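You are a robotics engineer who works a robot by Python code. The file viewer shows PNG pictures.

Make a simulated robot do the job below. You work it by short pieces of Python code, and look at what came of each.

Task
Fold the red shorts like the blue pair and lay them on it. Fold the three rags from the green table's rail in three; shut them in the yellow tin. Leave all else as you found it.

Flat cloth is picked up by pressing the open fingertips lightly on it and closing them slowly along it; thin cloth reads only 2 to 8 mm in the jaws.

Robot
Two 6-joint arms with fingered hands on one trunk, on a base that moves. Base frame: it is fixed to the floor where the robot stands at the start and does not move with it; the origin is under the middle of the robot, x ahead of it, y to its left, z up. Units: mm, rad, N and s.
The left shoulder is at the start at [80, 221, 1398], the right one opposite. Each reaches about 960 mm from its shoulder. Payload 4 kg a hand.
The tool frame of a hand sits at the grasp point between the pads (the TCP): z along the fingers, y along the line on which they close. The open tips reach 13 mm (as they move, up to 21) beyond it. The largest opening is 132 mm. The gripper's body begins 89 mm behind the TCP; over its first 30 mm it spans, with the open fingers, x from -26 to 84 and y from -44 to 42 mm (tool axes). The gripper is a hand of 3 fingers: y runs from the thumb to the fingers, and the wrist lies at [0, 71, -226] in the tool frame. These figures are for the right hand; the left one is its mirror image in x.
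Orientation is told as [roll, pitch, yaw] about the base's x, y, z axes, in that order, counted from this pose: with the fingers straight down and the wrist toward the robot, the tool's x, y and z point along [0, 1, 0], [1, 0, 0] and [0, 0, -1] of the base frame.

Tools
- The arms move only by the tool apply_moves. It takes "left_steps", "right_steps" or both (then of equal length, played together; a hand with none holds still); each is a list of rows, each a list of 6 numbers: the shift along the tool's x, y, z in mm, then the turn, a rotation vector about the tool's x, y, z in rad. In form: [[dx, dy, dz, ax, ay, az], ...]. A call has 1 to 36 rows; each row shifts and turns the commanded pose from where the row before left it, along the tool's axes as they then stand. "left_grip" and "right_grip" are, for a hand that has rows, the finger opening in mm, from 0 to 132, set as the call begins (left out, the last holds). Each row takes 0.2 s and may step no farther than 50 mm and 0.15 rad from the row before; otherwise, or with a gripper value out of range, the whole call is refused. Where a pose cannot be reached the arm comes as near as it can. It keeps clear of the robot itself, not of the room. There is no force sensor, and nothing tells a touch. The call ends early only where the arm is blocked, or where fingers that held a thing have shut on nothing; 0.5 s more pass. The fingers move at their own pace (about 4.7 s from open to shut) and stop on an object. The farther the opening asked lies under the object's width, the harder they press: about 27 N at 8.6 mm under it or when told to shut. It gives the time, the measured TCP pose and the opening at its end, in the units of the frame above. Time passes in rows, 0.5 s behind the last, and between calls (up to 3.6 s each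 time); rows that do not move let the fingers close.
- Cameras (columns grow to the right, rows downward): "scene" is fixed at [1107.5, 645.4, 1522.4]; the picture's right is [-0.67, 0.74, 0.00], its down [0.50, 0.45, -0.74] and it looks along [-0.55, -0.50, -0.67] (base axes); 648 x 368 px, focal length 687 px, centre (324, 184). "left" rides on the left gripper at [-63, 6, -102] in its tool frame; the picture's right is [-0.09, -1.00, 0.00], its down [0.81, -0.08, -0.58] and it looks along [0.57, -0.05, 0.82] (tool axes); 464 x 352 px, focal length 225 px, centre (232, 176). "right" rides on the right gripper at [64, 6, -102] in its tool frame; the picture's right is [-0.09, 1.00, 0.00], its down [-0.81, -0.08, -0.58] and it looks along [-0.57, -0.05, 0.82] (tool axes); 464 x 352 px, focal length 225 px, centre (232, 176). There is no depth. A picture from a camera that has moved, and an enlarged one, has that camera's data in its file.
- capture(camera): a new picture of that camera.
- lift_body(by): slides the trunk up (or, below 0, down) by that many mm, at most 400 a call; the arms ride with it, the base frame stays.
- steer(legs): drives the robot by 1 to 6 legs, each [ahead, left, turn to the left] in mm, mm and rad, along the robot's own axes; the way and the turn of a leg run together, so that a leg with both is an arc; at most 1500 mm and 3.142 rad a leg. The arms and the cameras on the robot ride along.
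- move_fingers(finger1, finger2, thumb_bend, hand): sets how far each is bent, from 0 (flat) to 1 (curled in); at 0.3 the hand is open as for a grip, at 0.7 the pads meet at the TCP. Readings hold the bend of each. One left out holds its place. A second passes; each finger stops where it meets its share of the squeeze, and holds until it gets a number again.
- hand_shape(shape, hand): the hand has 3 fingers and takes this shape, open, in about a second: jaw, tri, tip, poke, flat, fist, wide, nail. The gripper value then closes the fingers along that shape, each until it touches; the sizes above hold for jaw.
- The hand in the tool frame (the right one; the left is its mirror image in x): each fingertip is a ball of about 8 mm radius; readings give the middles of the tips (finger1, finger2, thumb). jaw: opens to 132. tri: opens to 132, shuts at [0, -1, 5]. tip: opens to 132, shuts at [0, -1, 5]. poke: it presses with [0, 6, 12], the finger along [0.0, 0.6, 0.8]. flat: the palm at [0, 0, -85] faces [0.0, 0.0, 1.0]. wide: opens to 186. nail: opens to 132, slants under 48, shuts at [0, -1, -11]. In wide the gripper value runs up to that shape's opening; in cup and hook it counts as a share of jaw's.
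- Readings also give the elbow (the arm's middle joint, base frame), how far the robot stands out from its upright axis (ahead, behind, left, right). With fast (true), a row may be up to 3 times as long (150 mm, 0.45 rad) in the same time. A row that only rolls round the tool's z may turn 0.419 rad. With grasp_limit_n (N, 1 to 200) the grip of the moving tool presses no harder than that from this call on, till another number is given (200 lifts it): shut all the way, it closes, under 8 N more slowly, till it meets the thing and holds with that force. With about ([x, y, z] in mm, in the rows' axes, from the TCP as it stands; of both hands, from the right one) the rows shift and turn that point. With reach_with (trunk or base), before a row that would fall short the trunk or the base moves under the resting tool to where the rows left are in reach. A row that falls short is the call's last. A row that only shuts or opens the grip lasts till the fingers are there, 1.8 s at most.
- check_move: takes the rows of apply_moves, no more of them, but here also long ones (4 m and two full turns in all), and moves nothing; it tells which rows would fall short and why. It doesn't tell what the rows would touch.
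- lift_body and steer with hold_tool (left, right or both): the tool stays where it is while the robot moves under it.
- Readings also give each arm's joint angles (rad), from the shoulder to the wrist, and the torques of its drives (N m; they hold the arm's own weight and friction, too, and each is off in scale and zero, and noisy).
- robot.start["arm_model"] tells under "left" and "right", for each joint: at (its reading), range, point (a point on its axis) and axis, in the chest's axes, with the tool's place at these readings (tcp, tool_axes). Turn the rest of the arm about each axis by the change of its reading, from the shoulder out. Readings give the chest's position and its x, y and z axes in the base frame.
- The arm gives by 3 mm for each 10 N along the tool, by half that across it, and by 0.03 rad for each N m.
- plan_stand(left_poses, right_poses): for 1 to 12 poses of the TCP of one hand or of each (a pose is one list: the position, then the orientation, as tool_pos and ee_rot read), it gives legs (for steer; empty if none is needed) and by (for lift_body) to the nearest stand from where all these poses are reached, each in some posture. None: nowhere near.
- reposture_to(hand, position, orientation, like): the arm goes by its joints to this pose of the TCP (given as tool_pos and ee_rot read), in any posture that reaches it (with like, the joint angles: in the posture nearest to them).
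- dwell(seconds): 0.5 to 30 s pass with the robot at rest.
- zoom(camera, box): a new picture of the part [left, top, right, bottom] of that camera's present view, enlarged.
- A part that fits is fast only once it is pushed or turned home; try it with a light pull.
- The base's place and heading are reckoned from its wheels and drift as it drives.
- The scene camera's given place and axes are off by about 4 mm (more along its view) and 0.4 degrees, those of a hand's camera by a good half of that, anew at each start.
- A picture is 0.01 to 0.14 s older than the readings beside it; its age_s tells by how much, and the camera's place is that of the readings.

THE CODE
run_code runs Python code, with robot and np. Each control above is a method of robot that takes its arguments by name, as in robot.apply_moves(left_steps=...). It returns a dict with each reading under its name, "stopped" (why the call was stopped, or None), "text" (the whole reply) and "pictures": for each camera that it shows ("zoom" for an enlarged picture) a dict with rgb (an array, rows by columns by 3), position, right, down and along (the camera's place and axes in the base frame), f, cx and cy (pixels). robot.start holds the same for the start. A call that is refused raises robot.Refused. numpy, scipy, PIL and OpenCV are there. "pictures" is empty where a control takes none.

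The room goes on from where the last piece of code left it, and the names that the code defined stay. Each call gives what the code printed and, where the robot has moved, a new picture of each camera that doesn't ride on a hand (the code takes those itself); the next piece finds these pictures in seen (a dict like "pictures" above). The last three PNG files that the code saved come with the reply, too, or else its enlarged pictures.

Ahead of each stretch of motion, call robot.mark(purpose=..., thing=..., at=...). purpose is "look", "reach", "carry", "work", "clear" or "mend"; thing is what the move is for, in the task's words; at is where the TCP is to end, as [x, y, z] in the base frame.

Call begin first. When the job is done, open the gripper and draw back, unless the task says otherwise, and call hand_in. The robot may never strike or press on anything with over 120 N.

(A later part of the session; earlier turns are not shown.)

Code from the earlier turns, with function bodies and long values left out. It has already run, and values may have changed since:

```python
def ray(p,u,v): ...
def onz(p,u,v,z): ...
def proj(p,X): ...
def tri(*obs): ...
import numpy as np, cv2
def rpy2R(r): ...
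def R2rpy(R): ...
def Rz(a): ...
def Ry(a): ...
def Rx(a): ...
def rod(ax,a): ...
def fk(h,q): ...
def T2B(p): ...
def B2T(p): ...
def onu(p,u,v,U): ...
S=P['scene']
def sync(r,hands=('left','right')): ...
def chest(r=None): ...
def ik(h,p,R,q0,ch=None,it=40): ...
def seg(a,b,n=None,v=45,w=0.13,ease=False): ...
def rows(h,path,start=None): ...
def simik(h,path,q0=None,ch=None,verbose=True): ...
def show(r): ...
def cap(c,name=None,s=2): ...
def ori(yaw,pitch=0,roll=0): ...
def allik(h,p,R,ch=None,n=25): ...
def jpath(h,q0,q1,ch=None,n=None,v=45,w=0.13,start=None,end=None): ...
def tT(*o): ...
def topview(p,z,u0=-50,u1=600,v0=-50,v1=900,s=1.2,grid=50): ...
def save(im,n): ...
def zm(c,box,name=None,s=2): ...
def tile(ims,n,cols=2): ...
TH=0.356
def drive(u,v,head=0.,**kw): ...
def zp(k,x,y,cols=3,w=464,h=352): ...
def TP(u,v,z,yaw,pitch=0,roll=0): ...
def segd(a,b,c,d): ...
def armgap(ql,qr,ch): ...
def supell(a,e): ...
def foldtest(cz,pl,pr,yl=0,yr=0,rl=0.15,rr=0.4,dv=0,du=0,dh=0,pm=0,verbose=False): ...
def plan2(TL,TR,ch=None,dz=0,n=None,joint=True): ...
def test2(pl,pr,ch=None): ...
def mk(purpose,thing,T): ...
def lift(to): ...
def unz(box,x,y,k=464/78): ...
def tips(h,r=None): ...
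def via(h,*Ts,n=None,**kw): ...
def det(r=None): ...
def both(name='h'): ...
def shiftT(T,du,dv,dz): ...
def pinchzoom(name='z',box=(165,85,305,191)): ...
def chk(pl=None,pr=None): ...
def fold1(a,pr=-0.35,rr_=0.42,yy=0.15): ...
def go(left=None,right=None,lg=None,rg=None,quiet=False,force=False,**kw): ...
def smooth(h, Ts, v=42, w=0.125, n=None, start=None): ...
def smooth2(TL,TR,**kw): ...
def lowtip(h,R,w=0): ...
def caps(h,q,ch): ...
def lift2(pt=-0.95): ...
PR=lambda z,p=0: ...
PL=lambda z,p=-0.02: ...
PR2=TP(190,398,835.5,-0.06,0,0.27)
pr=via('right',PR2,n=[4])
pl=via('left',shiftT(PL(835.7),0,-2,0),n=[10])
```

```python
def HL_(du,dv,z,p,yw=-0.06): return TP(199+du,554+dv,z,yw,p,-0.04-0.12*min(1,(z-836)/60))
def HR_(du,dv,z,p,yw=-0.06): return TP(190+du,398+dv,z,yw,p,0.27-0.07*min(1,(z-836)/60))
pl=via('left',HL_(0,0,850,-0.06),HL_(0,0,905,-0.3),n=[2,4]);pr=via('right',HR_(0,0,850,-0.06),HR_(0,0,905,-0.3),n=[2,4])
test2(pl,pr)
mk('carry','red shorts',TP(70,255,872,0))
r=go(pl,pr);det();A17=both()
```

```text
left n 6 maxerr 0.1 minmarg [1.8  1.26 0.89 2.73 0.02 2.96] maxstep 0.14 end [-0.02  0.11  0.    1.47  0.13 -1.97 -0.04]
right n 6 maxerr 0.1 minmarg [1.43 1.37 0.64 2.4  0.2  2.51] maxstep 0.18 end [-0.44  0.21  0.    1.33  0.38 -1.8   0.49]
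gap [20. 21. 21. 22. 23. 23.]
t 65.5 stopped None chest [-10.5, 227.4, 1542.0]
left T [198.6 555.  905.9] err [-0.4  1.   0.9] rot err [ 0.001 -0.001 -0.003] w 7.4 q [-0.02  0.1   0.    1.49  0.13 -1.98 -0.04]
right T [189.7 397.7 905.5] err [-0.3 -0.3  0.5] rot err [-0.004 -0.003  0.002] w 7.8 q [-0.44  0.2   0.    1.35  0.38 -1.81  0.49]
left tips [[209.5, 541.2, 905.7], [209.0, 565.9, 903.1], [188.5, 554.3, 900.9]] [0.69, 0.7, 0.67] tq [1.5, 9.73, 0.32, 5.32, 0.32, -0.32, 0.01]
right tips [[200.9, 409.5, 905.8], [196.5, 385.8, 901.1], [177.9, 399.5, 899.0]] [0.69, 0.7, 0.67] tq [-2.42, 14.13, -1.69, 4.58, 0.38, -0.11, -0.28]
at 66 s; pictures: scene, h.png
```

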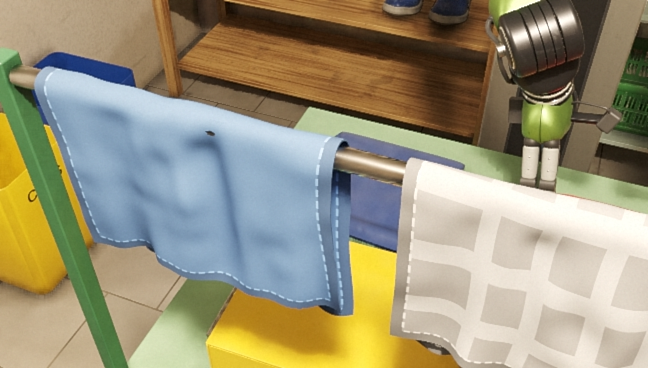

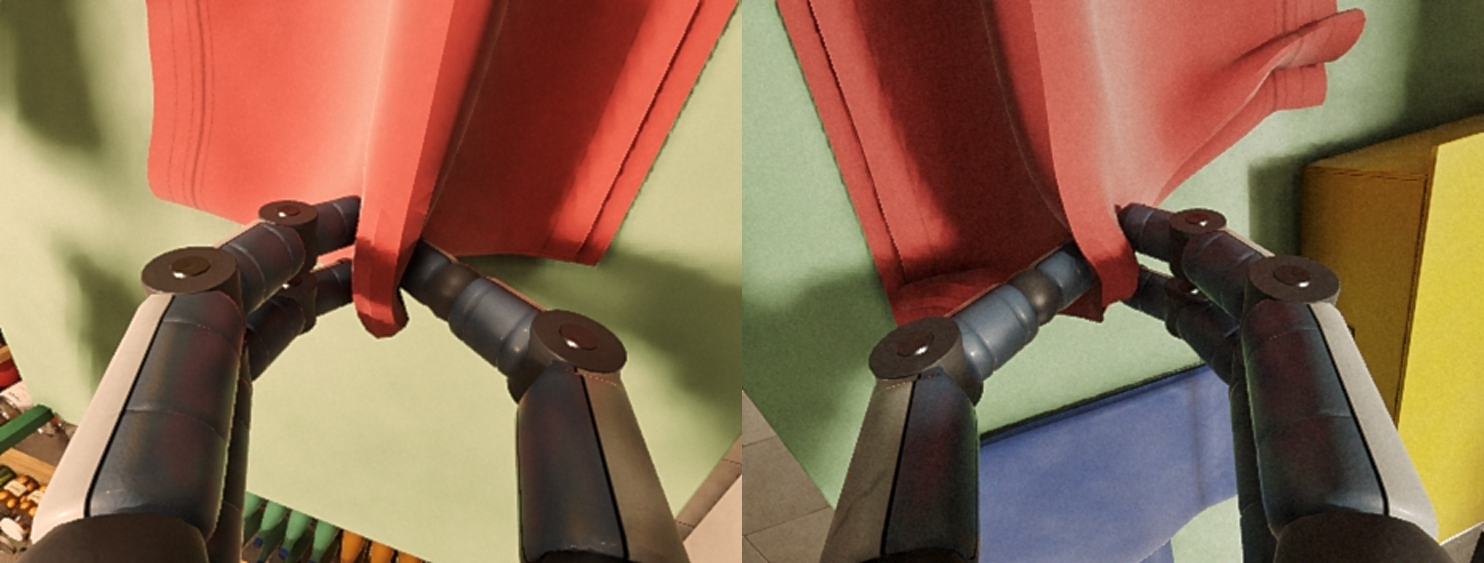

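```python
DV=-301
TL=[HL_(5,0,1080,-0.93),HL_(36,DV,1085,-0.95,-0.04)];TR=[HR_(5,0,1080,-0.93),HR_(39,DV,1085,-0.95,-0.04)]
pl,pr=smooth2(TL,TR,v=28,w=0.1);test2(pl,pr)
r=go(pl,pr);det();A18=both()
```

```text
left n 17 maxerr 0.0 minmarg [1.08 0.96 0.39 2.73 0.04 2.24] maxstep 0.13 end [-0.78  0.2   0.    1.74 -0.08 -1.67  0.76]
right n 17 maxerr 0.0 minmarg [1.27 0.97 0.41 2.51 0.21 2.32] maxstep 0.14 end [ 0.3  -0.11  0.    2.09  0.29 -1.8  -0.16]
gap [22. 21. 19. 17. 15. 13. 11. 11. 11. 11. 11. 11. 11. 11. 11. 10. 10.]
t 70.4 stopped None chest [-10.3, 225.4, 1542.0]
left T [ 234.2  253.9 1086.1] err [-0.8  0.9  1.1] rot err [ 0.     0.001 -0.007] w 7.8 q [-0.78  0.2   0.    1.76 -0.09 -1.68  0.75]
right T [ 228.2   95.7 1085.3] err [-0.8 -1.3  0.3] rot err [ 0.003 -0.004 -0.001] w 7.8 q [ 0.31 -0.12  0.    2.11  0.3  -1.8  -0.17]
left tips [[244.4, 241.4, 1093.1], [244.0, 266.3, 1090.0], [228.9, 252.7, 1077.3]] [0.68, 0.69, 0.67] tq [0.82, 11.02, 0.21, 5.53, -0.18, 0.51, 0.04]
right tips [[238.9, 106.5, 1093.1], [236.0, 82.5, 1086.2], [223.2, 97.9, 1074.2]] [0.69, 0.7, 0.67] tq [-1.79, 7.78, -1.42, 5.48, 0.38, 0.48, -0.28]
at 70 s; pictures: scene, h.png
```

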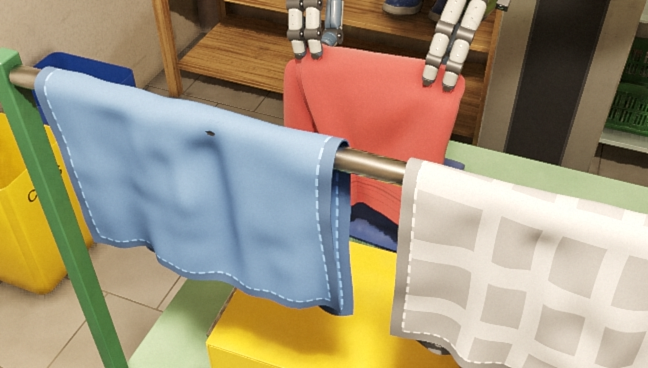

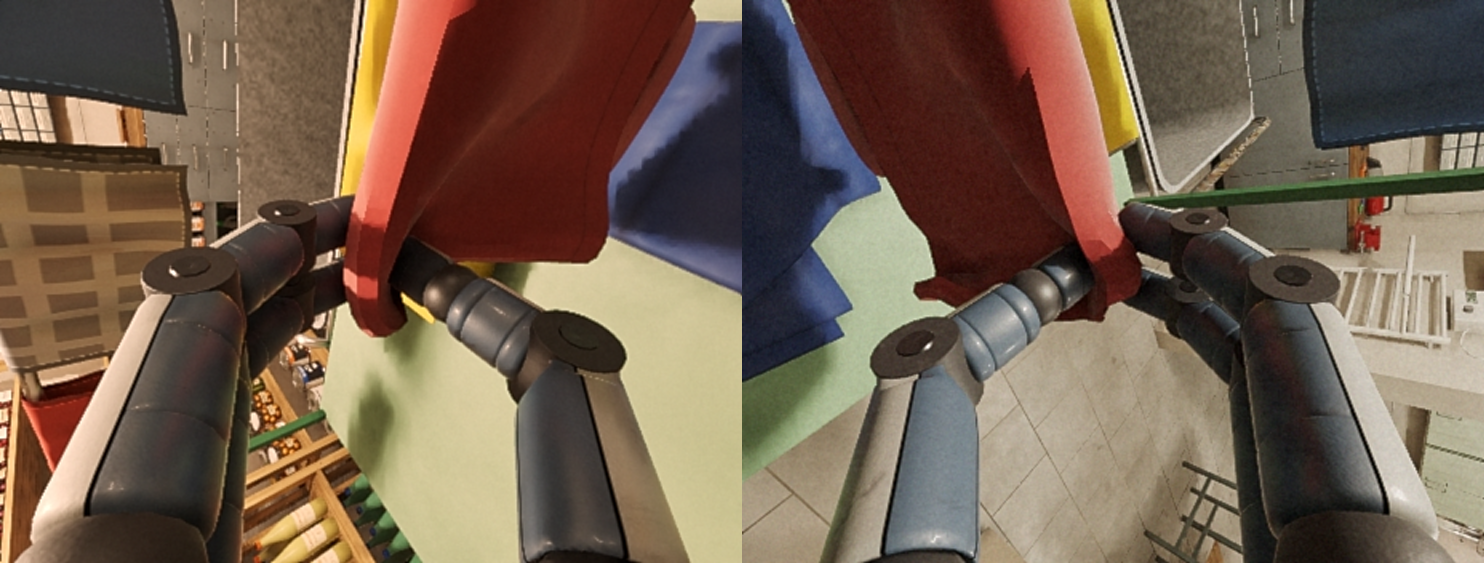

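```python
S2=cap('scene')
for z in [885,900]: print([B2T(onz(S2,*px,z)).round() for px in [(353,204),(396,221)]])
L18,R18=A18['left'],A18['right']
print('hem inner corner',[B2T(onz(L18,598/1.6,260/1.6,z)).round() for z in [940,955]],'waist?',[B2T(onz(L18,695/1.6,12/1.6,z)).round() for z in [890,905]])
print('blue corner now',B2T(onz(L18,610/1.6,233/1.6,835)),B2T(onz(R18,(850-742)/1.6,308/1.6,826)),B2T(onz(R18,(840-742)/1.6,334/1.6,821)))
print('tips by scene',[(proj(S2,T2B(t)).round(1)) for t in list(tips('left')[:2])+list(tips('right')[:2])])
Zr=[zm('left',[0,0,156,118]),zm('left',[0,90,156,208]),zm('left',[0,200,156,318]),zm('right',[308,0,464,118])]
tile([np.ascontiguousarray(np.rot90(z['rgb'],-1 if i<3 else 1)) for i,z in enumerate(Zr)],'z',4)
zm('scene',[250,20,500,260],'s',1.6)
```

```text
[array([260., 169., 885.]), array([270., 232., 885.])]
[array([275., 174., 900.]), array([284., 235., 900.])]
hem inner corner [array([214., 265., 940.]), array([210., 261., 955.])] waist? [array([244., 142., 890.]), array([239., 146., 905.])]
blue corner now [246.055 272.526 835.   ] [196.571  59.974 826.   ] [181.291  44.897 821.   ]
tips by scene [array([423.9,  78. ]), array([445.2,  84.7]), array([315. ,  52.2]), array([297.6,  52.1])]
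at 71 s; pictures: z.png, s.png
```

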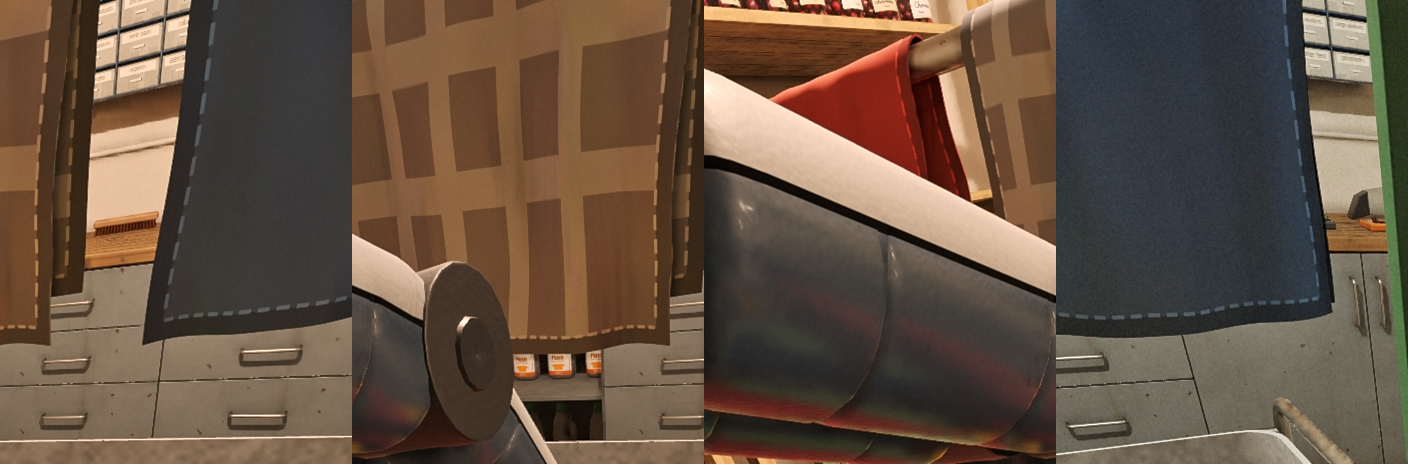

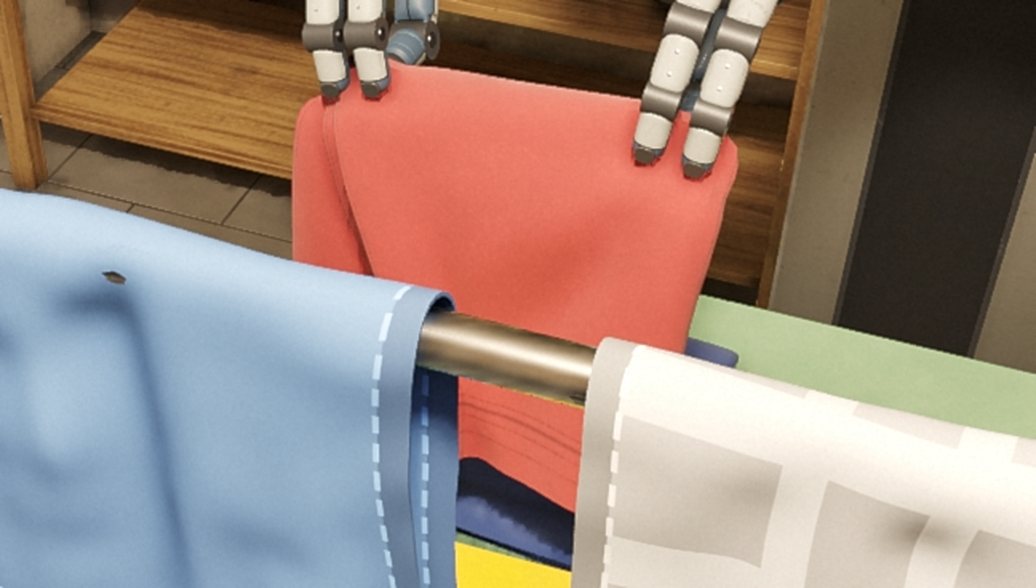

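```python
DV=-304
def lay(u,z,p): return HL_(u-199+3,DV,z,p,-0.04),HR_(u-190-3,DV,z,p,-0.04)
K=[lay(262,1052,-0.93),lay(240,1028,-0.9),lay(90,880,-0.9),lay(72,870,-0.92)]
pl=via('left',*[k[0] for k in K],n=[3,2,14,2]);pr=via('right',*[k[1] for k in K],n=[3,2,14,2])
test2(pl,pr)
r=go(pl,pr);det();A19=both();zm('scene',[250,20,500,260],'s',1.6)
```

```text
left n 21 maxerr 0.2 minmarg [0.76 1.15 0.88 2.69 0.37 1.85] maxstep 0.06 end [-1.11 -0.    0.    1.37 -0.17 -1.2   1.15]
right n 21 maxerr 0.2 minmarg [1.28 0.7  0.52 2.51 0.23 2.36] maxstep 0.06 end [ 0.59 -0.45  0.    1.74  0.35 -1.26 -0.64]
gap [10. 11. 11. 11. 12. 12. 12. 12. 12. 11. 11. 11. 11. 11. 11. 11. 11. 11. 11. 11. 10.]
Traceback (most recent call last):
  File "code47", line 7, in <module>
    r=go(pl,pr);det();A19=both();zm('scene',[250,20,500,260],'s',1.6)
  File "code30", line 11, in go
    if 'every row is in reach' not in t: raise RuntimeError('not run: '+t)
                                         ^^^^^^^^^^^^^^^^^^^^^^^^^^^^^^^^^
RuntimeError: not run: right hand would fall short: row 20, 21 (row 20: the arm would meet the robot's body; short by 5.0 mm and 0.0 rad; no clear posture reaches the last pose from here; it does with the base 71.0 mm ahead and 71.0 to the left; it does with the tool turned by [-0.087, 0.244, 0.07] rad about the base axes; with reach_with the robot looks for a place from which the rows are in reach)
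at 71 s; pictures: scene
```

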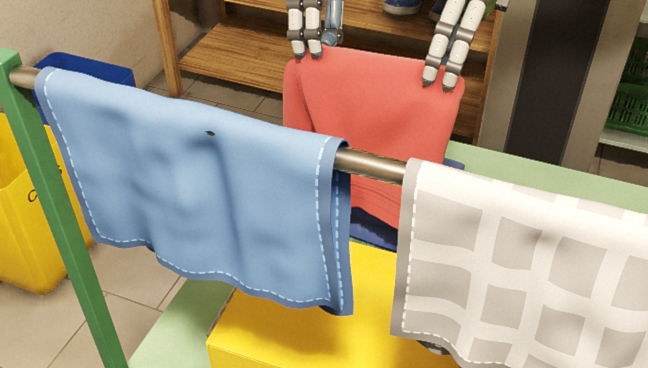

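```python
K=[lay(262,1052,-0.93),lay(240,1028,-0.88),lay(90,880,-0.68),lay(72,869,-0.66)]
pl=via('left',*[k[0] for k in K],n=[3,2,14,2]);pr=via('right',*[k[1] for k in K],n=[3,2,14,2])
K2=[lay(68,876,-0.66),lay(50,898,-0.6),lay(60,950,-0.6)]
wl=seg(K[-1][0],K2[0][0],4)+seg(K2[0][0],K2[1][0],2)+seg(K2[1][0],K2[2][0],2);wr=seg(K[-1][1],K2[0][1],4)+seg(K2[0][1],K2[1][1],2)+seg(K2[1][1],K2[2][1],2)
test2(pl+wl,pr+wr);print(chk(pl+wl,pr+wr))
r=go(pl,pr);det();A19=both();zm('scene',[250,20,500,260],'s',1.6)
```

```text
left n 29 maxerr 0.2 minmarg [0.88 1.14 0.86 2.7  0.36 2.06] maxstep 0.08 end [-0.96 -0.01  0.    1.71  0.16 -1.64  0.94]
right n 29 maxerr 0.2 minmarg [1.38 0.76 0.52 2.58 0.16 2.52] maxstep 0.08 end [ 0.46 -0.39  0.    2.04  0.16 -1.84 -0.42]
gap [10. 11. 11. 12. 12. 13. 13. 13. 13. 14. 14. 14. 15. 15. 15. 15. 16. 16. 16. 16. 16. 16. 16. 16. 16. 18. 19. 19. 19.]
every row is in reach
t 76.0 stopped None chest [-11.6, 225.2, 1542.0]
left T [ 74.5 251.4 869.7] err [-0.5  1.4  0.7] rot err [-0.001 -0.003 -0.003] w 7.8 q [-0.99  0.04  0.    1.41  0.08 -1.4   0.94]
right T [ 68.2  93.6 869. ] err [-0.8 -0.4  0. ] rot err [ 0.001  0.002 -0.001] w 7.8 q [ 0.5  -0.35  0.    1.76  0.21 -1.57 -0.5 ]
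left tips [[85.8, 238.3, 873.0], [85.5, 263.3, 871.3], [67.1, 251.0, 862.1]] [0.69, 0.69, 0.67] tq [0.39, 7.02, 0.46, 4.57, 0.18, 0.12, 0.04]
right tips [[80.0, 104.1, 873.7], [76.7, 80.9, 867.2], [60.2, 95.7, 859.9]] [0.69, 0.7, 0.67] tq [-2.9, 2.88, -1.51, 5.18, 0.31, -0.12, -0.2]
at 77 s; pictures: scene, h.png, s.png
```

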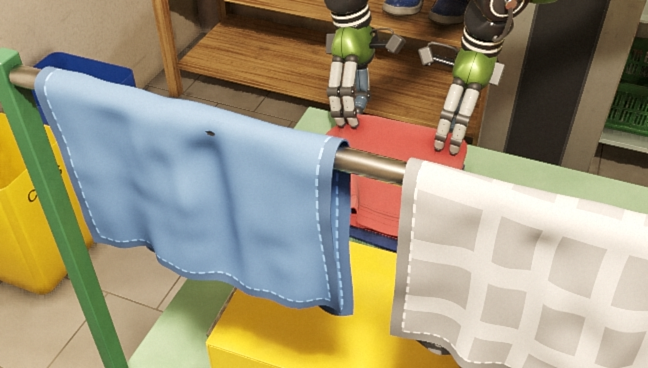

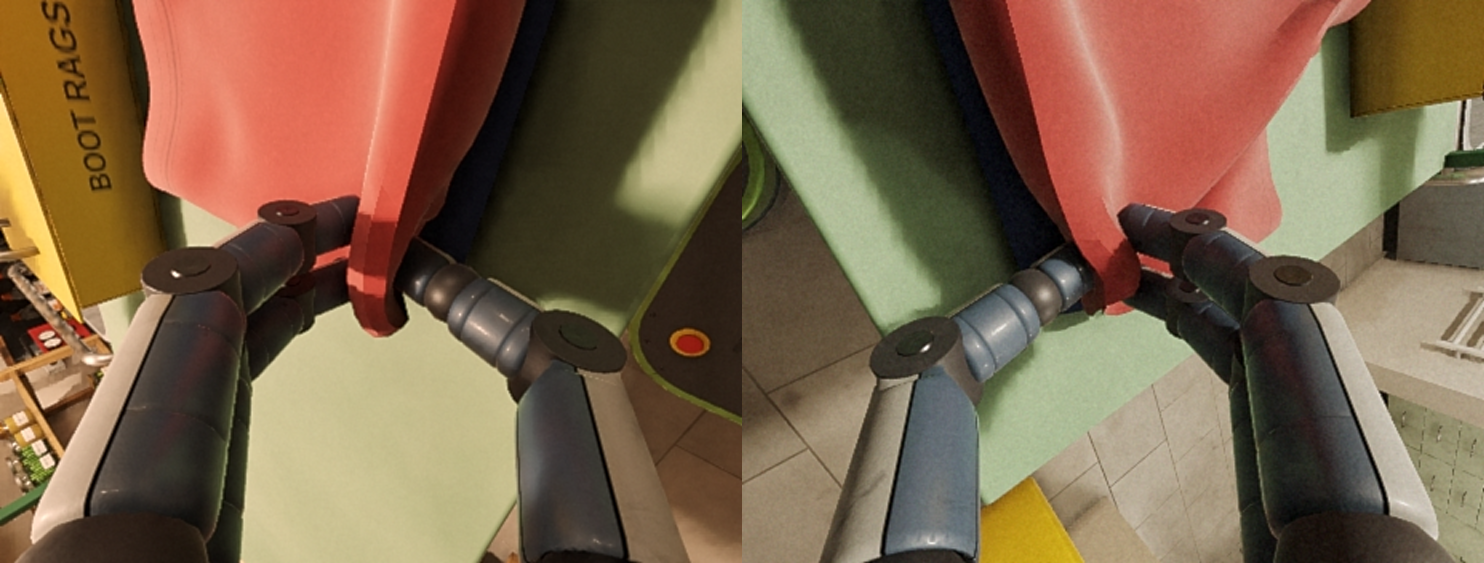

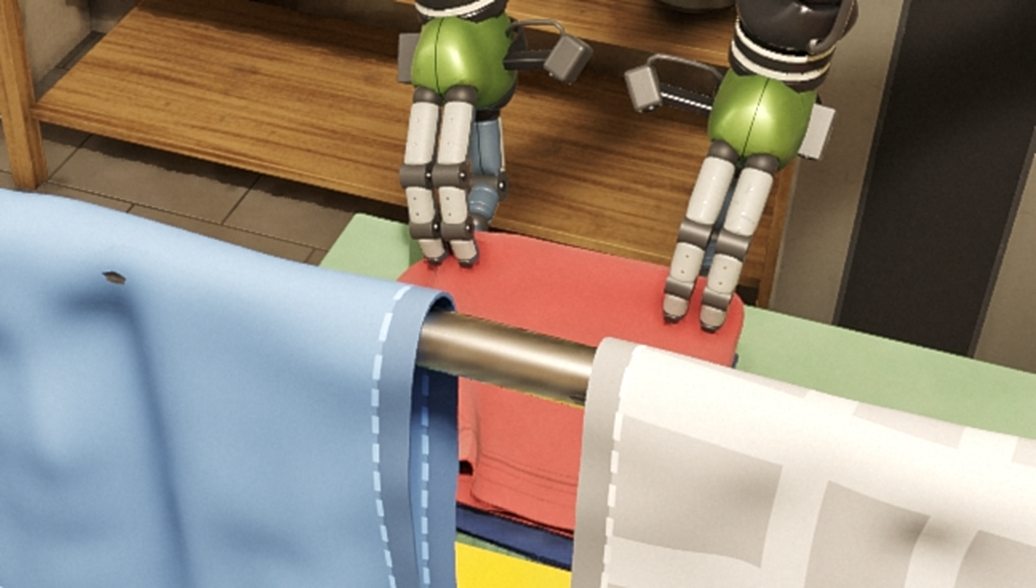

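```python
mk('clear','red shorts',K2[2][0])
TLw=TP(230,520,1220,0,-1.45,0);TRw=TP(215,185,1165,-np.pi/2,-0.7,0)
ql=simik('left',wl)[0][-1];qr=simik('right',wr)[0][-1]
q1l,e1,_=ik('left',*TLw,ql,it=100);q1r,e2,_=ik('right',*TRw,[0,0,0,2,0.7,-1.5,1.4],it=100);print(q1l,e1,q1r,e2)
ul=jpath('left',ql,q1l,n=15,start=wl[-1],end=TLw);ur=jpath('right',qr,q1r,n=15,start=wr[-1],end=TRw)
print(np.array([B2T(p) for p,R in ur]).round().T);test2(wl+ul,wr+ur)
r=go(wl+ul,wr+ur,lg=36,rg=36);A20=both()
save(topview(A20['right'],848,u0=-20,u1=340,v0=0,v1=360,s=2.2),'top');zm('scene',[250,20,500,260],'s',1.6)
```

```text
left n 8 maxerr 0.0 minmarg [0.88 1.14 0.86 2.7  0.36 2.06] maxstep 0.08 end [-0.96 -0.01  0.    1.7   0.16 -1.64  0.94]
right n 8 maxerr 0.0 minmarg [1.38 0.76 0.53 2.66 0.16 2.52] maxstep 0.08 end [ 0.46 -0.38  0.    2.04  0.16 -1.84 -0.41]
[-0.299 -0.265  0.     2.385 -0.207 -1.396  0.263] 0.10163133579169349 [ 0.126 -0.1    0.     2.305  0.775 -1.593  1.451] 0.00015260987607341867
[[  78.   97.  116.  132.  146.  160.  172.  183.  191.  199.  205.  209.  213.  215.  215.]
 [  90.   87.   85.   84.   85.   88.   92.   99.  106.  116.  126.  138.  153.  168.  185.]
 [ 963.  978.  993. 1008. 1023. 1039. 1053. 1069. 1083. 1098. 1111. 1124. 1138. 1152. 1165.]]
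left n 23 maxerr 0.0 minmarg [0.88 0.89 0.18 2.66 0.36 2.06] maxstep 0.08 end [-0.3  -0.27  0.    2.38 -0.21 -1.4   0.26]
right n 23 maxerr 0.0 minmarg [1.38 0.76 0.26 2.09 0.16 1.55] maxstep 0.13 end [ 0.13 -0.1   0.    2.3   0.78 -1.59  1.45]
gap [ 16.  16.  16.  16.  18.  19.  19.  19.  31.  45.  60.  76.  91. 108. 124. 141. 151. 160. 169. 178. 186. 194. 202.]
t 83.1 stopped None chest [-11.4, 226.2, 1542.0]
left T [ 229.1  521.4 1220. ] err [-0.9  1.4  0. ] rot err [ 0.001  0.    -0.003] w 36.3 q [-0.31 -0.28  0.    2.4  -0.21 -1.4   0.26]
right T [ 214.5  185.  1165.2] err [-0.5  0.   0.2] rot err [-0.003  0.001  0.002] w 37.1 q [ 0.14 -0.11  0.    2.32  0.78 -1.6   1.45]
at 83 s; pictures: scene, h.png, top.png, s.png
```

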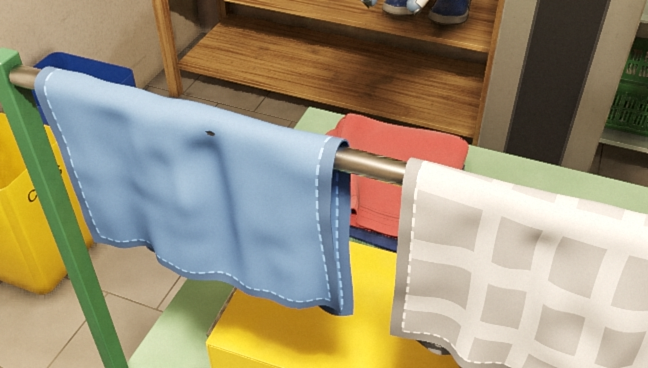

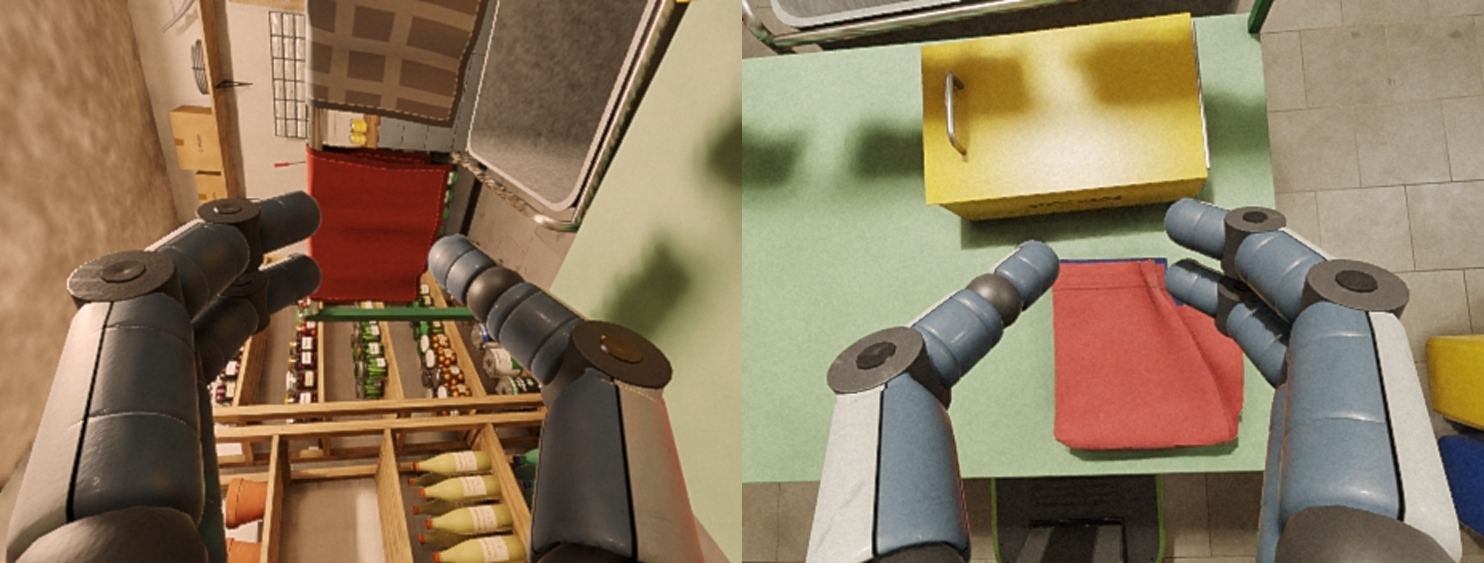

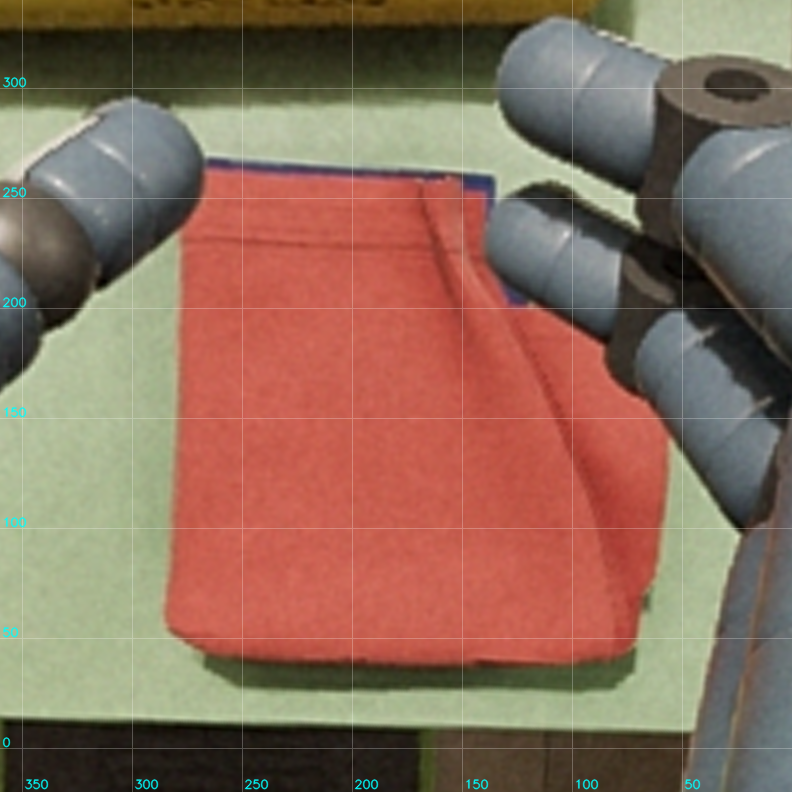

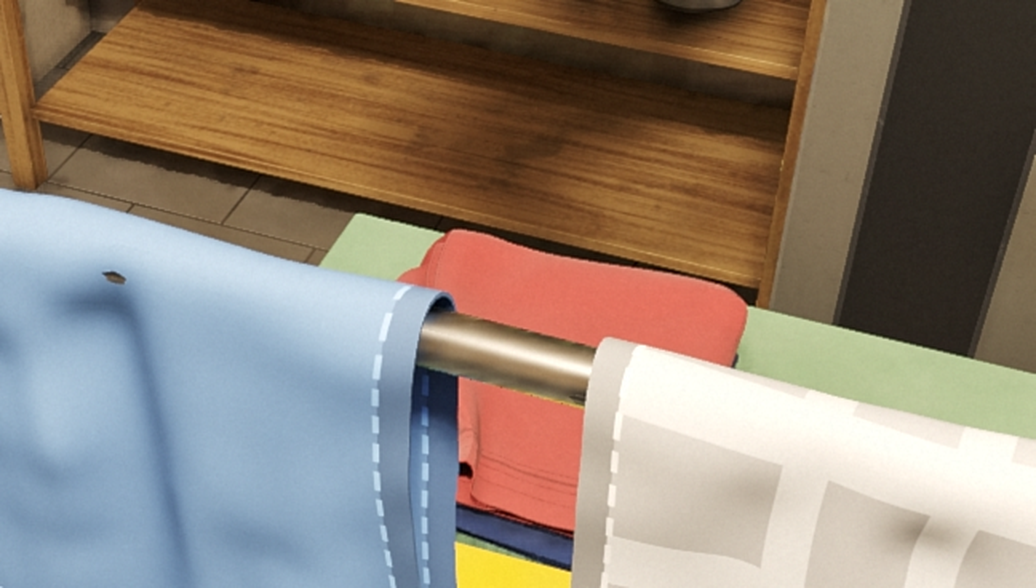

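```python
R20=A20['right'];S3=cap('scene')
Z=[zm('right',[240,220,340,296]),zm('right',[180,220,280,296]),zm('right',[200,140,300,216]),zm('scene',[320,95,428,156]),zm('scene',[390,110,498,171]),zm('scene',[325,180,433,241])]
tile([z['rgb'] for z in Z],'z',3)
```

```text
at 83 s; pictures: z.png
```

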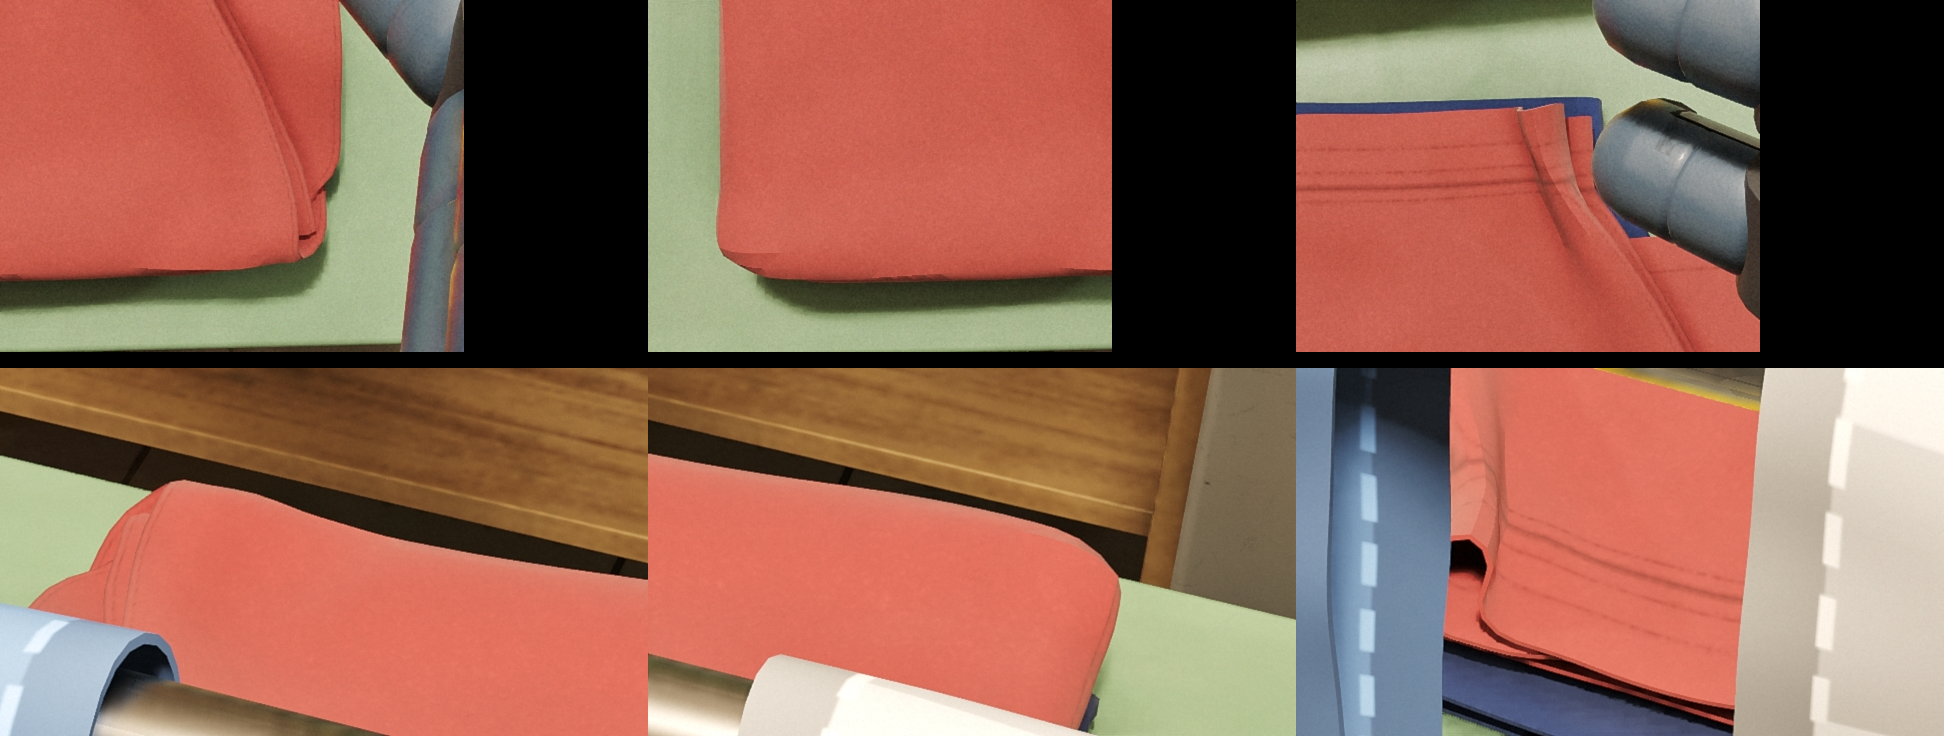

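```python
zq=lambda k,x,y:zp(k,x,y,3,648,368)
print('R corner',tT(zq(0,297,255),zq(3,180,481)))
print('L corner',tT(zq(1,722,245),zq(4,1105,562)))
print('pucker top',tT(zq(2,1540,108),zq(5,1475,538)))
print('blue NL by scene',B2T(onz(*zq(4,1097,697),835)), 'fold mid',[ (z,B2T(onz(*zq(3,600,571),z)).round(),B2T(onz(*zq(1,930,275),z)).round()) for z in [860,870,880]])
print('scene-vs-hand check, table corner',B2T(onz(S3,309.3,107,818)),B2T(onz(R20,(1273-742)/1.6,470/1.6,818)))
```

```text
R corner (array([ 50.5,  87.3, 870.1]), [0.3, 0.3])
L corner (array([ 66.3, 277.5, 879.2]), [1.3, 1.3])
pucker top (array([253.7, 165.1, 870.8]), [3.9, 3.9])
blue NL by scene [ 63.897 282.321 835.   ] fold mid [(860, array([ 34., 200., 860.]), array([ 45., 199., 860.])), (870, array([ 47., 203., 870.]), array([ 49., 198., 870.])), (880, array([ 60., 205., 880.]), array([ 52., 198., 880.]))]
scene-vs-hand check, table corner [ -9.019  -8.645 818.   ] [ -5.788  25.358 818.   ]
at 83 s; pictures: none, as the robot has not moved
```

```python
ZRa=[zm('left',[250,50,328,109]),zm('left',[230,150,308,209]),zm('left',[260,0,338,59]),zm('left',[165,50,243,109])]
tile([z['rgb'] for z in ZRa],'z',2)
HV,HZ=92.,895.
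def lidpose(a,hv=363.,hz=925.,u=434.,pit=-0.6,k=0.75,r0=0.):
    dv,dz=hv-HV,hz-HZ
    v=HV+dv*np.cos(a)-dz*np.sin(a);z=HZ+dv*np.sin(a)+dz*np.cos(a)
    R=Rz(TH)@ori(-np.pi/2,pit,r0+k*a)
    return (T2B([u,v,z])-R@np.array([0,0,4.]),R)
c,C=chest()
for cz in [1380,1420,1460]:
  for pit,k in [(-0.6,0.75),(-0.8,0.6),(-0.8,0.8)]:
    ch=(np.array([c[0],c[1],cz]),C)
    print(cz,pit,k,end=' ');Q,E=simik('right',[lidpose(a,pit=pit,k=k) for a in np.linspace(0,1.95,14)],[-0.2,0.5,0,1,0.7,-1,1.4],ch)
```

```text
1380 -0.6 0.75 right n 14 maxerr 0.2 minmarg [1.24 1.2  0.34 0.71 0.25 1.29] maxstep 0.46 end [ 0.63  0.97  0.    0.38  2.15 -1.76  1.35]
1380 -0.8 0.6 right n 14 maxerr 0.1 minmarg [1.24 1.46 0.83 0.91 0.5  1.38] maxstep 0.20 end [ 0.63  0.7   0.    1.02  1.96 -1.51  1.41]
1380 -0.8 0.8 right n 14 maxerr 0.1 minmarg [1.25 1.48 0.83 0.59 0.56 1.41] maxstep 0.23 end [ 0.61  0.68  0.    0.87  2.27 -1.45  1.43]
1420 -0.6 0.75 right n 14 maxerr 18.1 minmarg [1.24 1.1  0.04 0.74 0.14 1.39] maxstep 0.60 end [ 0.63  1.06  0.    0.07  2.12 -1.87  1.17]
1420 -0.8 0.6 right n 14 maxerr 0.1 minmarg [1.24 1.46 0.87 0.9  0.45 1.48] maxstep 0.23 end [ 0.63  0.7   0.    0.9   1.96 -1.56  1.3 ]
1420 -0.8 0.8 right n 14 maxerr 0.1 minmarg [1.25 1.44 0.64 0.59 0.46 1.52] maxstep 0.30 end [ 0.61  0.72  0.    0.67  2.28 -1.55  1.31]
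1460 -0.6 0.75 right n 14 maxerr 38.7 minmarg [1.24 1.24 0.3  0.71 0.18 1.49] maxstep 0.50 end [ 0.63  0.89  0.    0.34  2.15 -1.82  1.26]
1460 -0.8 0.6 right n 14 maxerr 0.1 minmarg [1.24 1.43 0.7  0.9  0.4  1.59] maxstep 0.29 end [ 0.63  0.73  0.    0.74  1.96 -1.61  1.17]
1460 -0.8 0.8 right n 14 maxerr 1.7 minmarg [1.25 1.3  0.23 0.6  0.29 1.63] maxstep 0.54 end [ 0.61  0.87  0.    0.27  2.26 -1.71  1.11]
at 83 s; pictures: z.png
```

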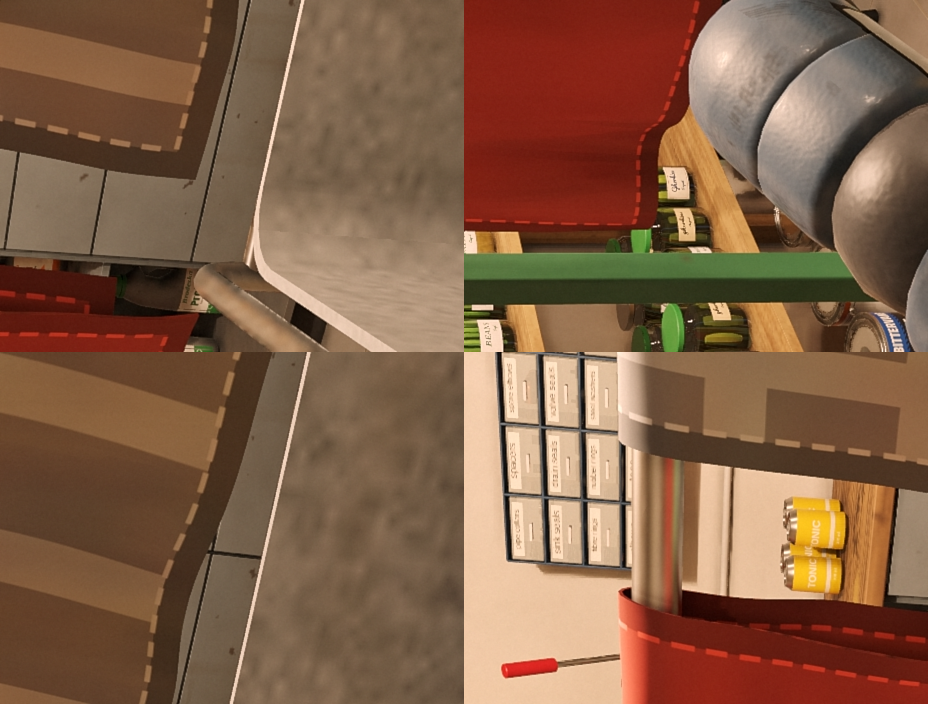

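```python
def rotpx(k,x,y):
    x-=352*k
    return (Zr[k],y,351-x) if k<3 else (Zr[k],463-y,x)
Zs=[zm('scene',[290,275,398,336]),zm('scene',[60,205,168,266]),zm('scene',[365,300,473,361]),zm('scene',[0,45,108,106])]
tile([z['rgb'] for z in Zs],'z',2)
print('blue near L',tT(rotpx(0,143,344),(S,352,314)))
print('blue near R',onu(*rotpx(3,1333,316),568),'far R',tT(rotpx(3,1336,303),(S,94,242)))
print('white near R',onu(*rotpx(0,51,344),568),'far R',tT(rotpx(0,83,292),(S,391,334)))
print('white near L',onu(ZRa[0],195,178,569),'red near R',onu(ZRa[0],195,315,568),'red far R',onu(ZRa[0],116,278,590),'red near L',onu(ZRa[1],654-464,233,577))
print('rail',onu(ZRa[3],632-464,520-352,577),onu(ZRa[3],682-464,520-352,577),'white top L',onu(ZRa[3],619-464,440-352,577),'red top R',onu(ZRa[3],620-464,590-352,577))
```

```text
blue near L (array([ 563.8,  267.7, 1065.7]), [4.8, 4.8])
blue near R [ 568.      33.323 1074.544] far R (array([ 579.8,   30.5, 1076.1]), [3.8, 3.8])
white near R [ 568.     311.195 1068.573] far R (array([ 588.4,  306.1, 1089.2]), [6.0, 6.0])
white near L [ 569.     544.126 1077.815] red near R [ 568.     587.115 1068.201] red far R [ 590.     582.398 1091.144] red near L [ 577.     816.377 1069.868]
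rail [ 577.     554.17  1246.437] [ 577.     553.132 1231.047] white top L [ 577.     531.819 1250.151] red top R [ 577.     575.429 1250.349]
at 83 s; pictures: z.png
```

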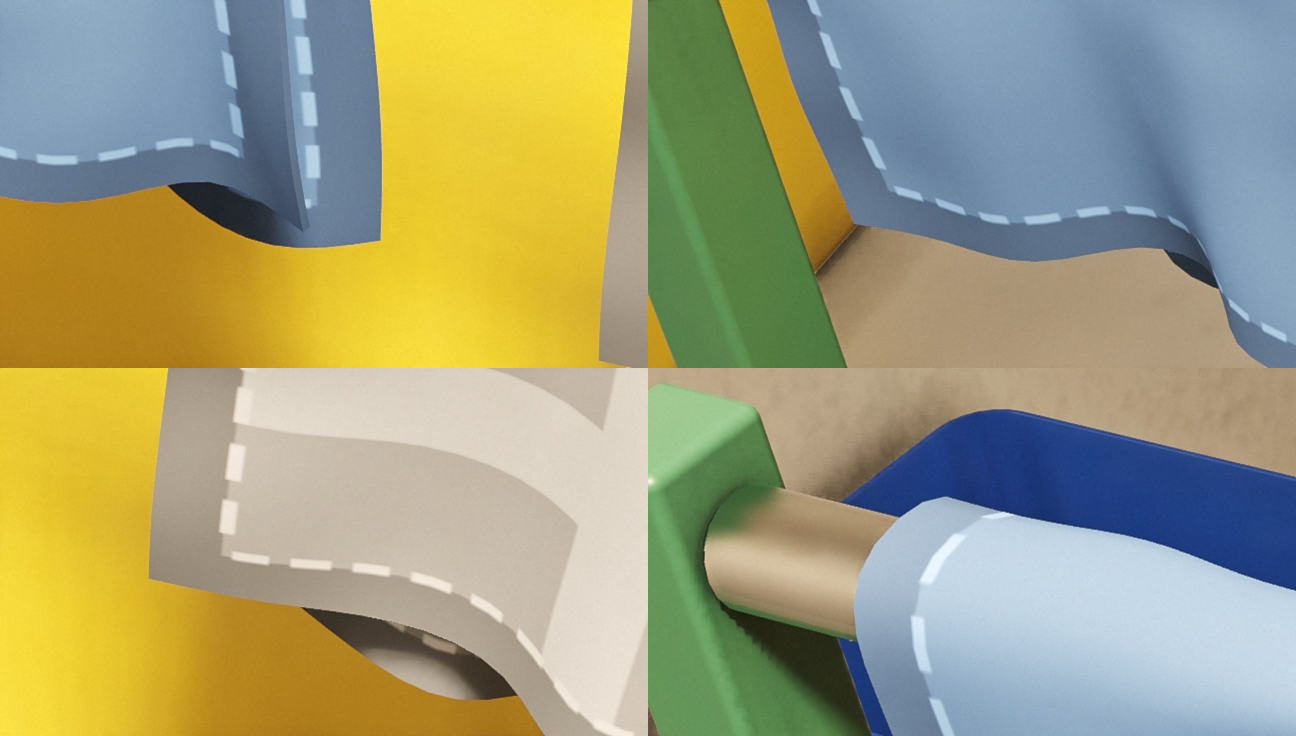

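```python
R20=A20['right']
print('handle feet',B2T(onz(R20,(966-742)/1.6,152/1.6,896)),B2T(onz(R20,(958-742)/1.6,84/1.6,896)),'lid',[B2T(onz(R20,(x-742)/1.6,y/1.6,896)).round(1) for x,y in [(927,204),(922,45),(1190,13),(1205,178),(1209,166),(1194,20)]])
mk('reach','yellow tin',TP(432,362,928,0))
lift(1400)
A21=both()
ZRb=[zm('left',[150,40,250,116]),zm('left',[150,0,250,76])]
def lidpose(a,hv=362.,hz=925.,u=432.,pit=-0.75,k=0.83,r0=0.12):
    dv,dz=hv-HV,hz-HZ
    v=HV+dv*np.cos(a)-dz*np.sin(a);z=HZ+dv*np.sin(a)+dz*np.cos(a)
    R=Rz(TH)@ori(-np.pi/2,pit,r0+k*a)
    return (T2B([u,v,z])-R@np.array([0,0,5.]),R)
G0=lidpose(0);PRE=(G0[0]-G0[1][:,2]*45+[0,0,8],G0[1])
pr=smooth('right',[PRE]);test2(None,pr)
r=go(None,pr,rg=44);A22=both()
Z=[zm('right',[170,60,310,166])];save(Z[0]['rgb'],'z')
```

```text
handle feet [393.415 357.938 896.   ] [476.668 364.605 896.   ] lid [array([336.4, 405.6, 896. ]), array([530.3, 406.8, 896. ]), array([532.6,  90.4, 896. ]), array([337.9,  91.2, 896. ]), array([351. ,  85.6, 896. ]), array([523.5,  86.6, 896. ])]
left n 7 maxerr 0.1 minmarg [1.57 0.88 0.17 2.66 0.61 2.74] maxstep 0.00 end [-0.3  -0.27  0.    2.39 -0.2  -1.4   0.26]
right n 7 maxerr 0.0 minmarg [1.63 1.1  0.34 2.12 0.49 1.49] maxstep 0.13 end [-0.24  0.3   0.    1.59  0.7  -1.06  1.49]
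gap [182. 162. 146. 134. 128. 129. 117.]
t 88.0 stopped None chest [-10.9, 226.9, 1400.2]
left T [ 228.8  521.8 1078.6] err [-0.5  0.6 -1.1] rot err [-0.001  0.002 -0.002] w 36.3 q [-0.31 -0.28  0.    2.4  -0.22 -1.4   0.27]
right T [398.5 356.7 969.1] err [ 0.6 -1.  -0.2] rot err [ 0.004  0.001 -0.003] w 44.5 q [-0.24  0.29  0.    1.61  0.7  -1.06  1.49]
at 88 s; pictures: scene, h.png, z.png
```

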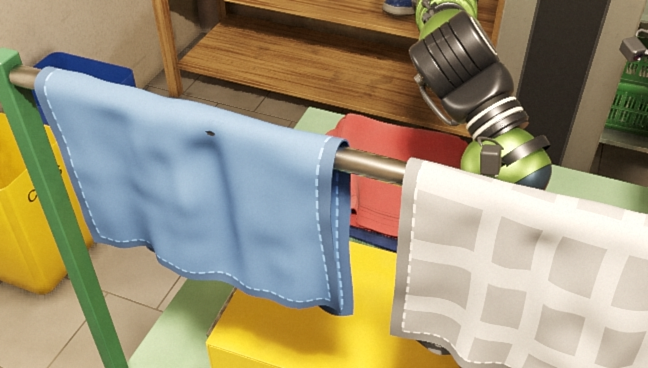

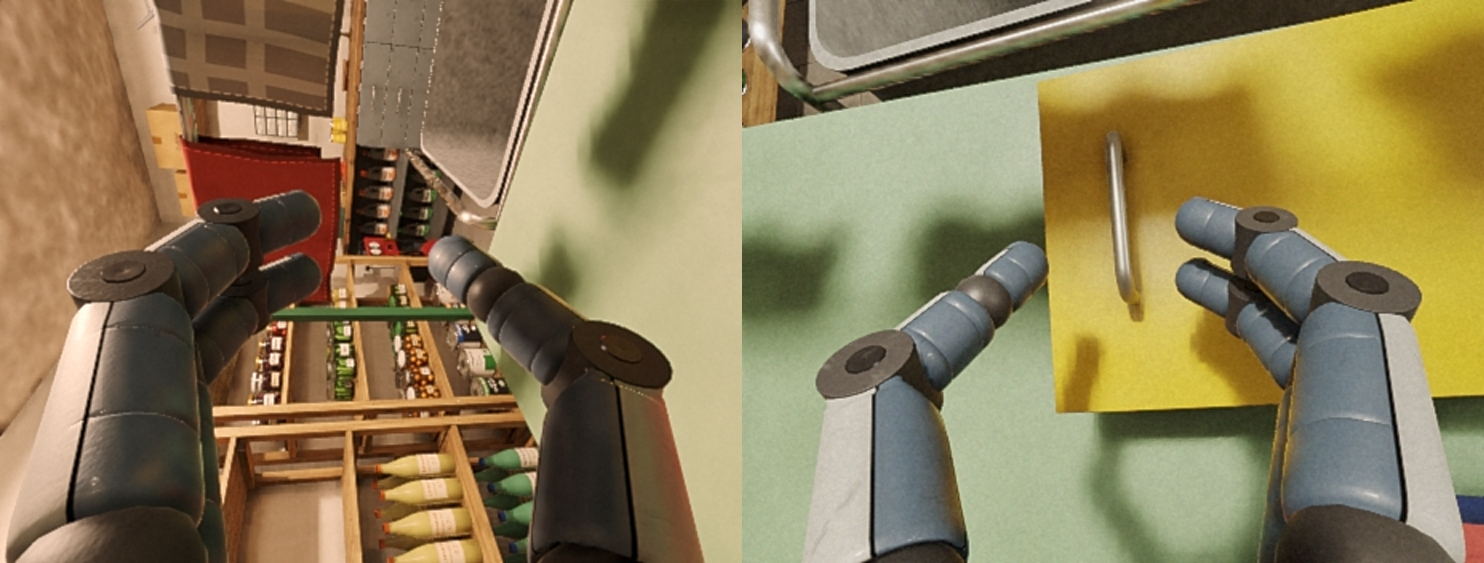

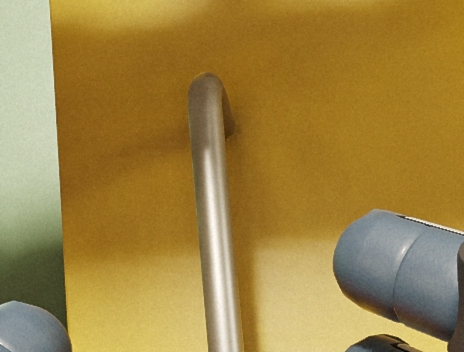

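```python
R22=A22['right']
def hp(x,y): return ((x-742)/1.6,y/1.6) if x>742 else (x/1.6,y/1.6)
for z in [922,926,930]:
    print(z,[B2T(onz(R22,*hp(*px),z)).round(1) for px in [(1116,160),(1123,270)]],[B2T(onz(R20,*hp(*px),z)).round(1) for px in [(950,88),(952,132)]])
print('lid NL',tT((R22,*hp(1056,411)),(R20,*hp(927,204))),'FL',tT((R22,*hp(1038,83)),(R20,*hp(922,45))))
R21=A21['right'];save(cv2.resize(R21['rgb'],None,fx=2,fy=2,interpolation=cv2.INTER_CUBIC),'z')
```

```text
922 [array([458.2, 360.1, 922. ]), array([403.9, 360.8, 922. ])] [array([454.4, 361.3, 922. ]), array([404.2, 360.6, 922. ])]
926 [array([456.2, 359.5, 926. ]), array([403.2, 360.2, 926. ])] [array([451.5, 359.3, 926. ]), array([401.9, 358.6, 926. ])]
930 [array([454.2, 358.9, 930. ]), array([402.5, 359.6, 930. ])] [array([448.7, 357.3, 930. ]), array([399.6, 356.6, 930. ])]
lid NL (array([336.5, 406.1, 895.6]), [0.3, 0.3]) FL (array([534.3, 410.2, 889.9]), [0.9, 0.9])
at 88 s; pictures: z.png
```

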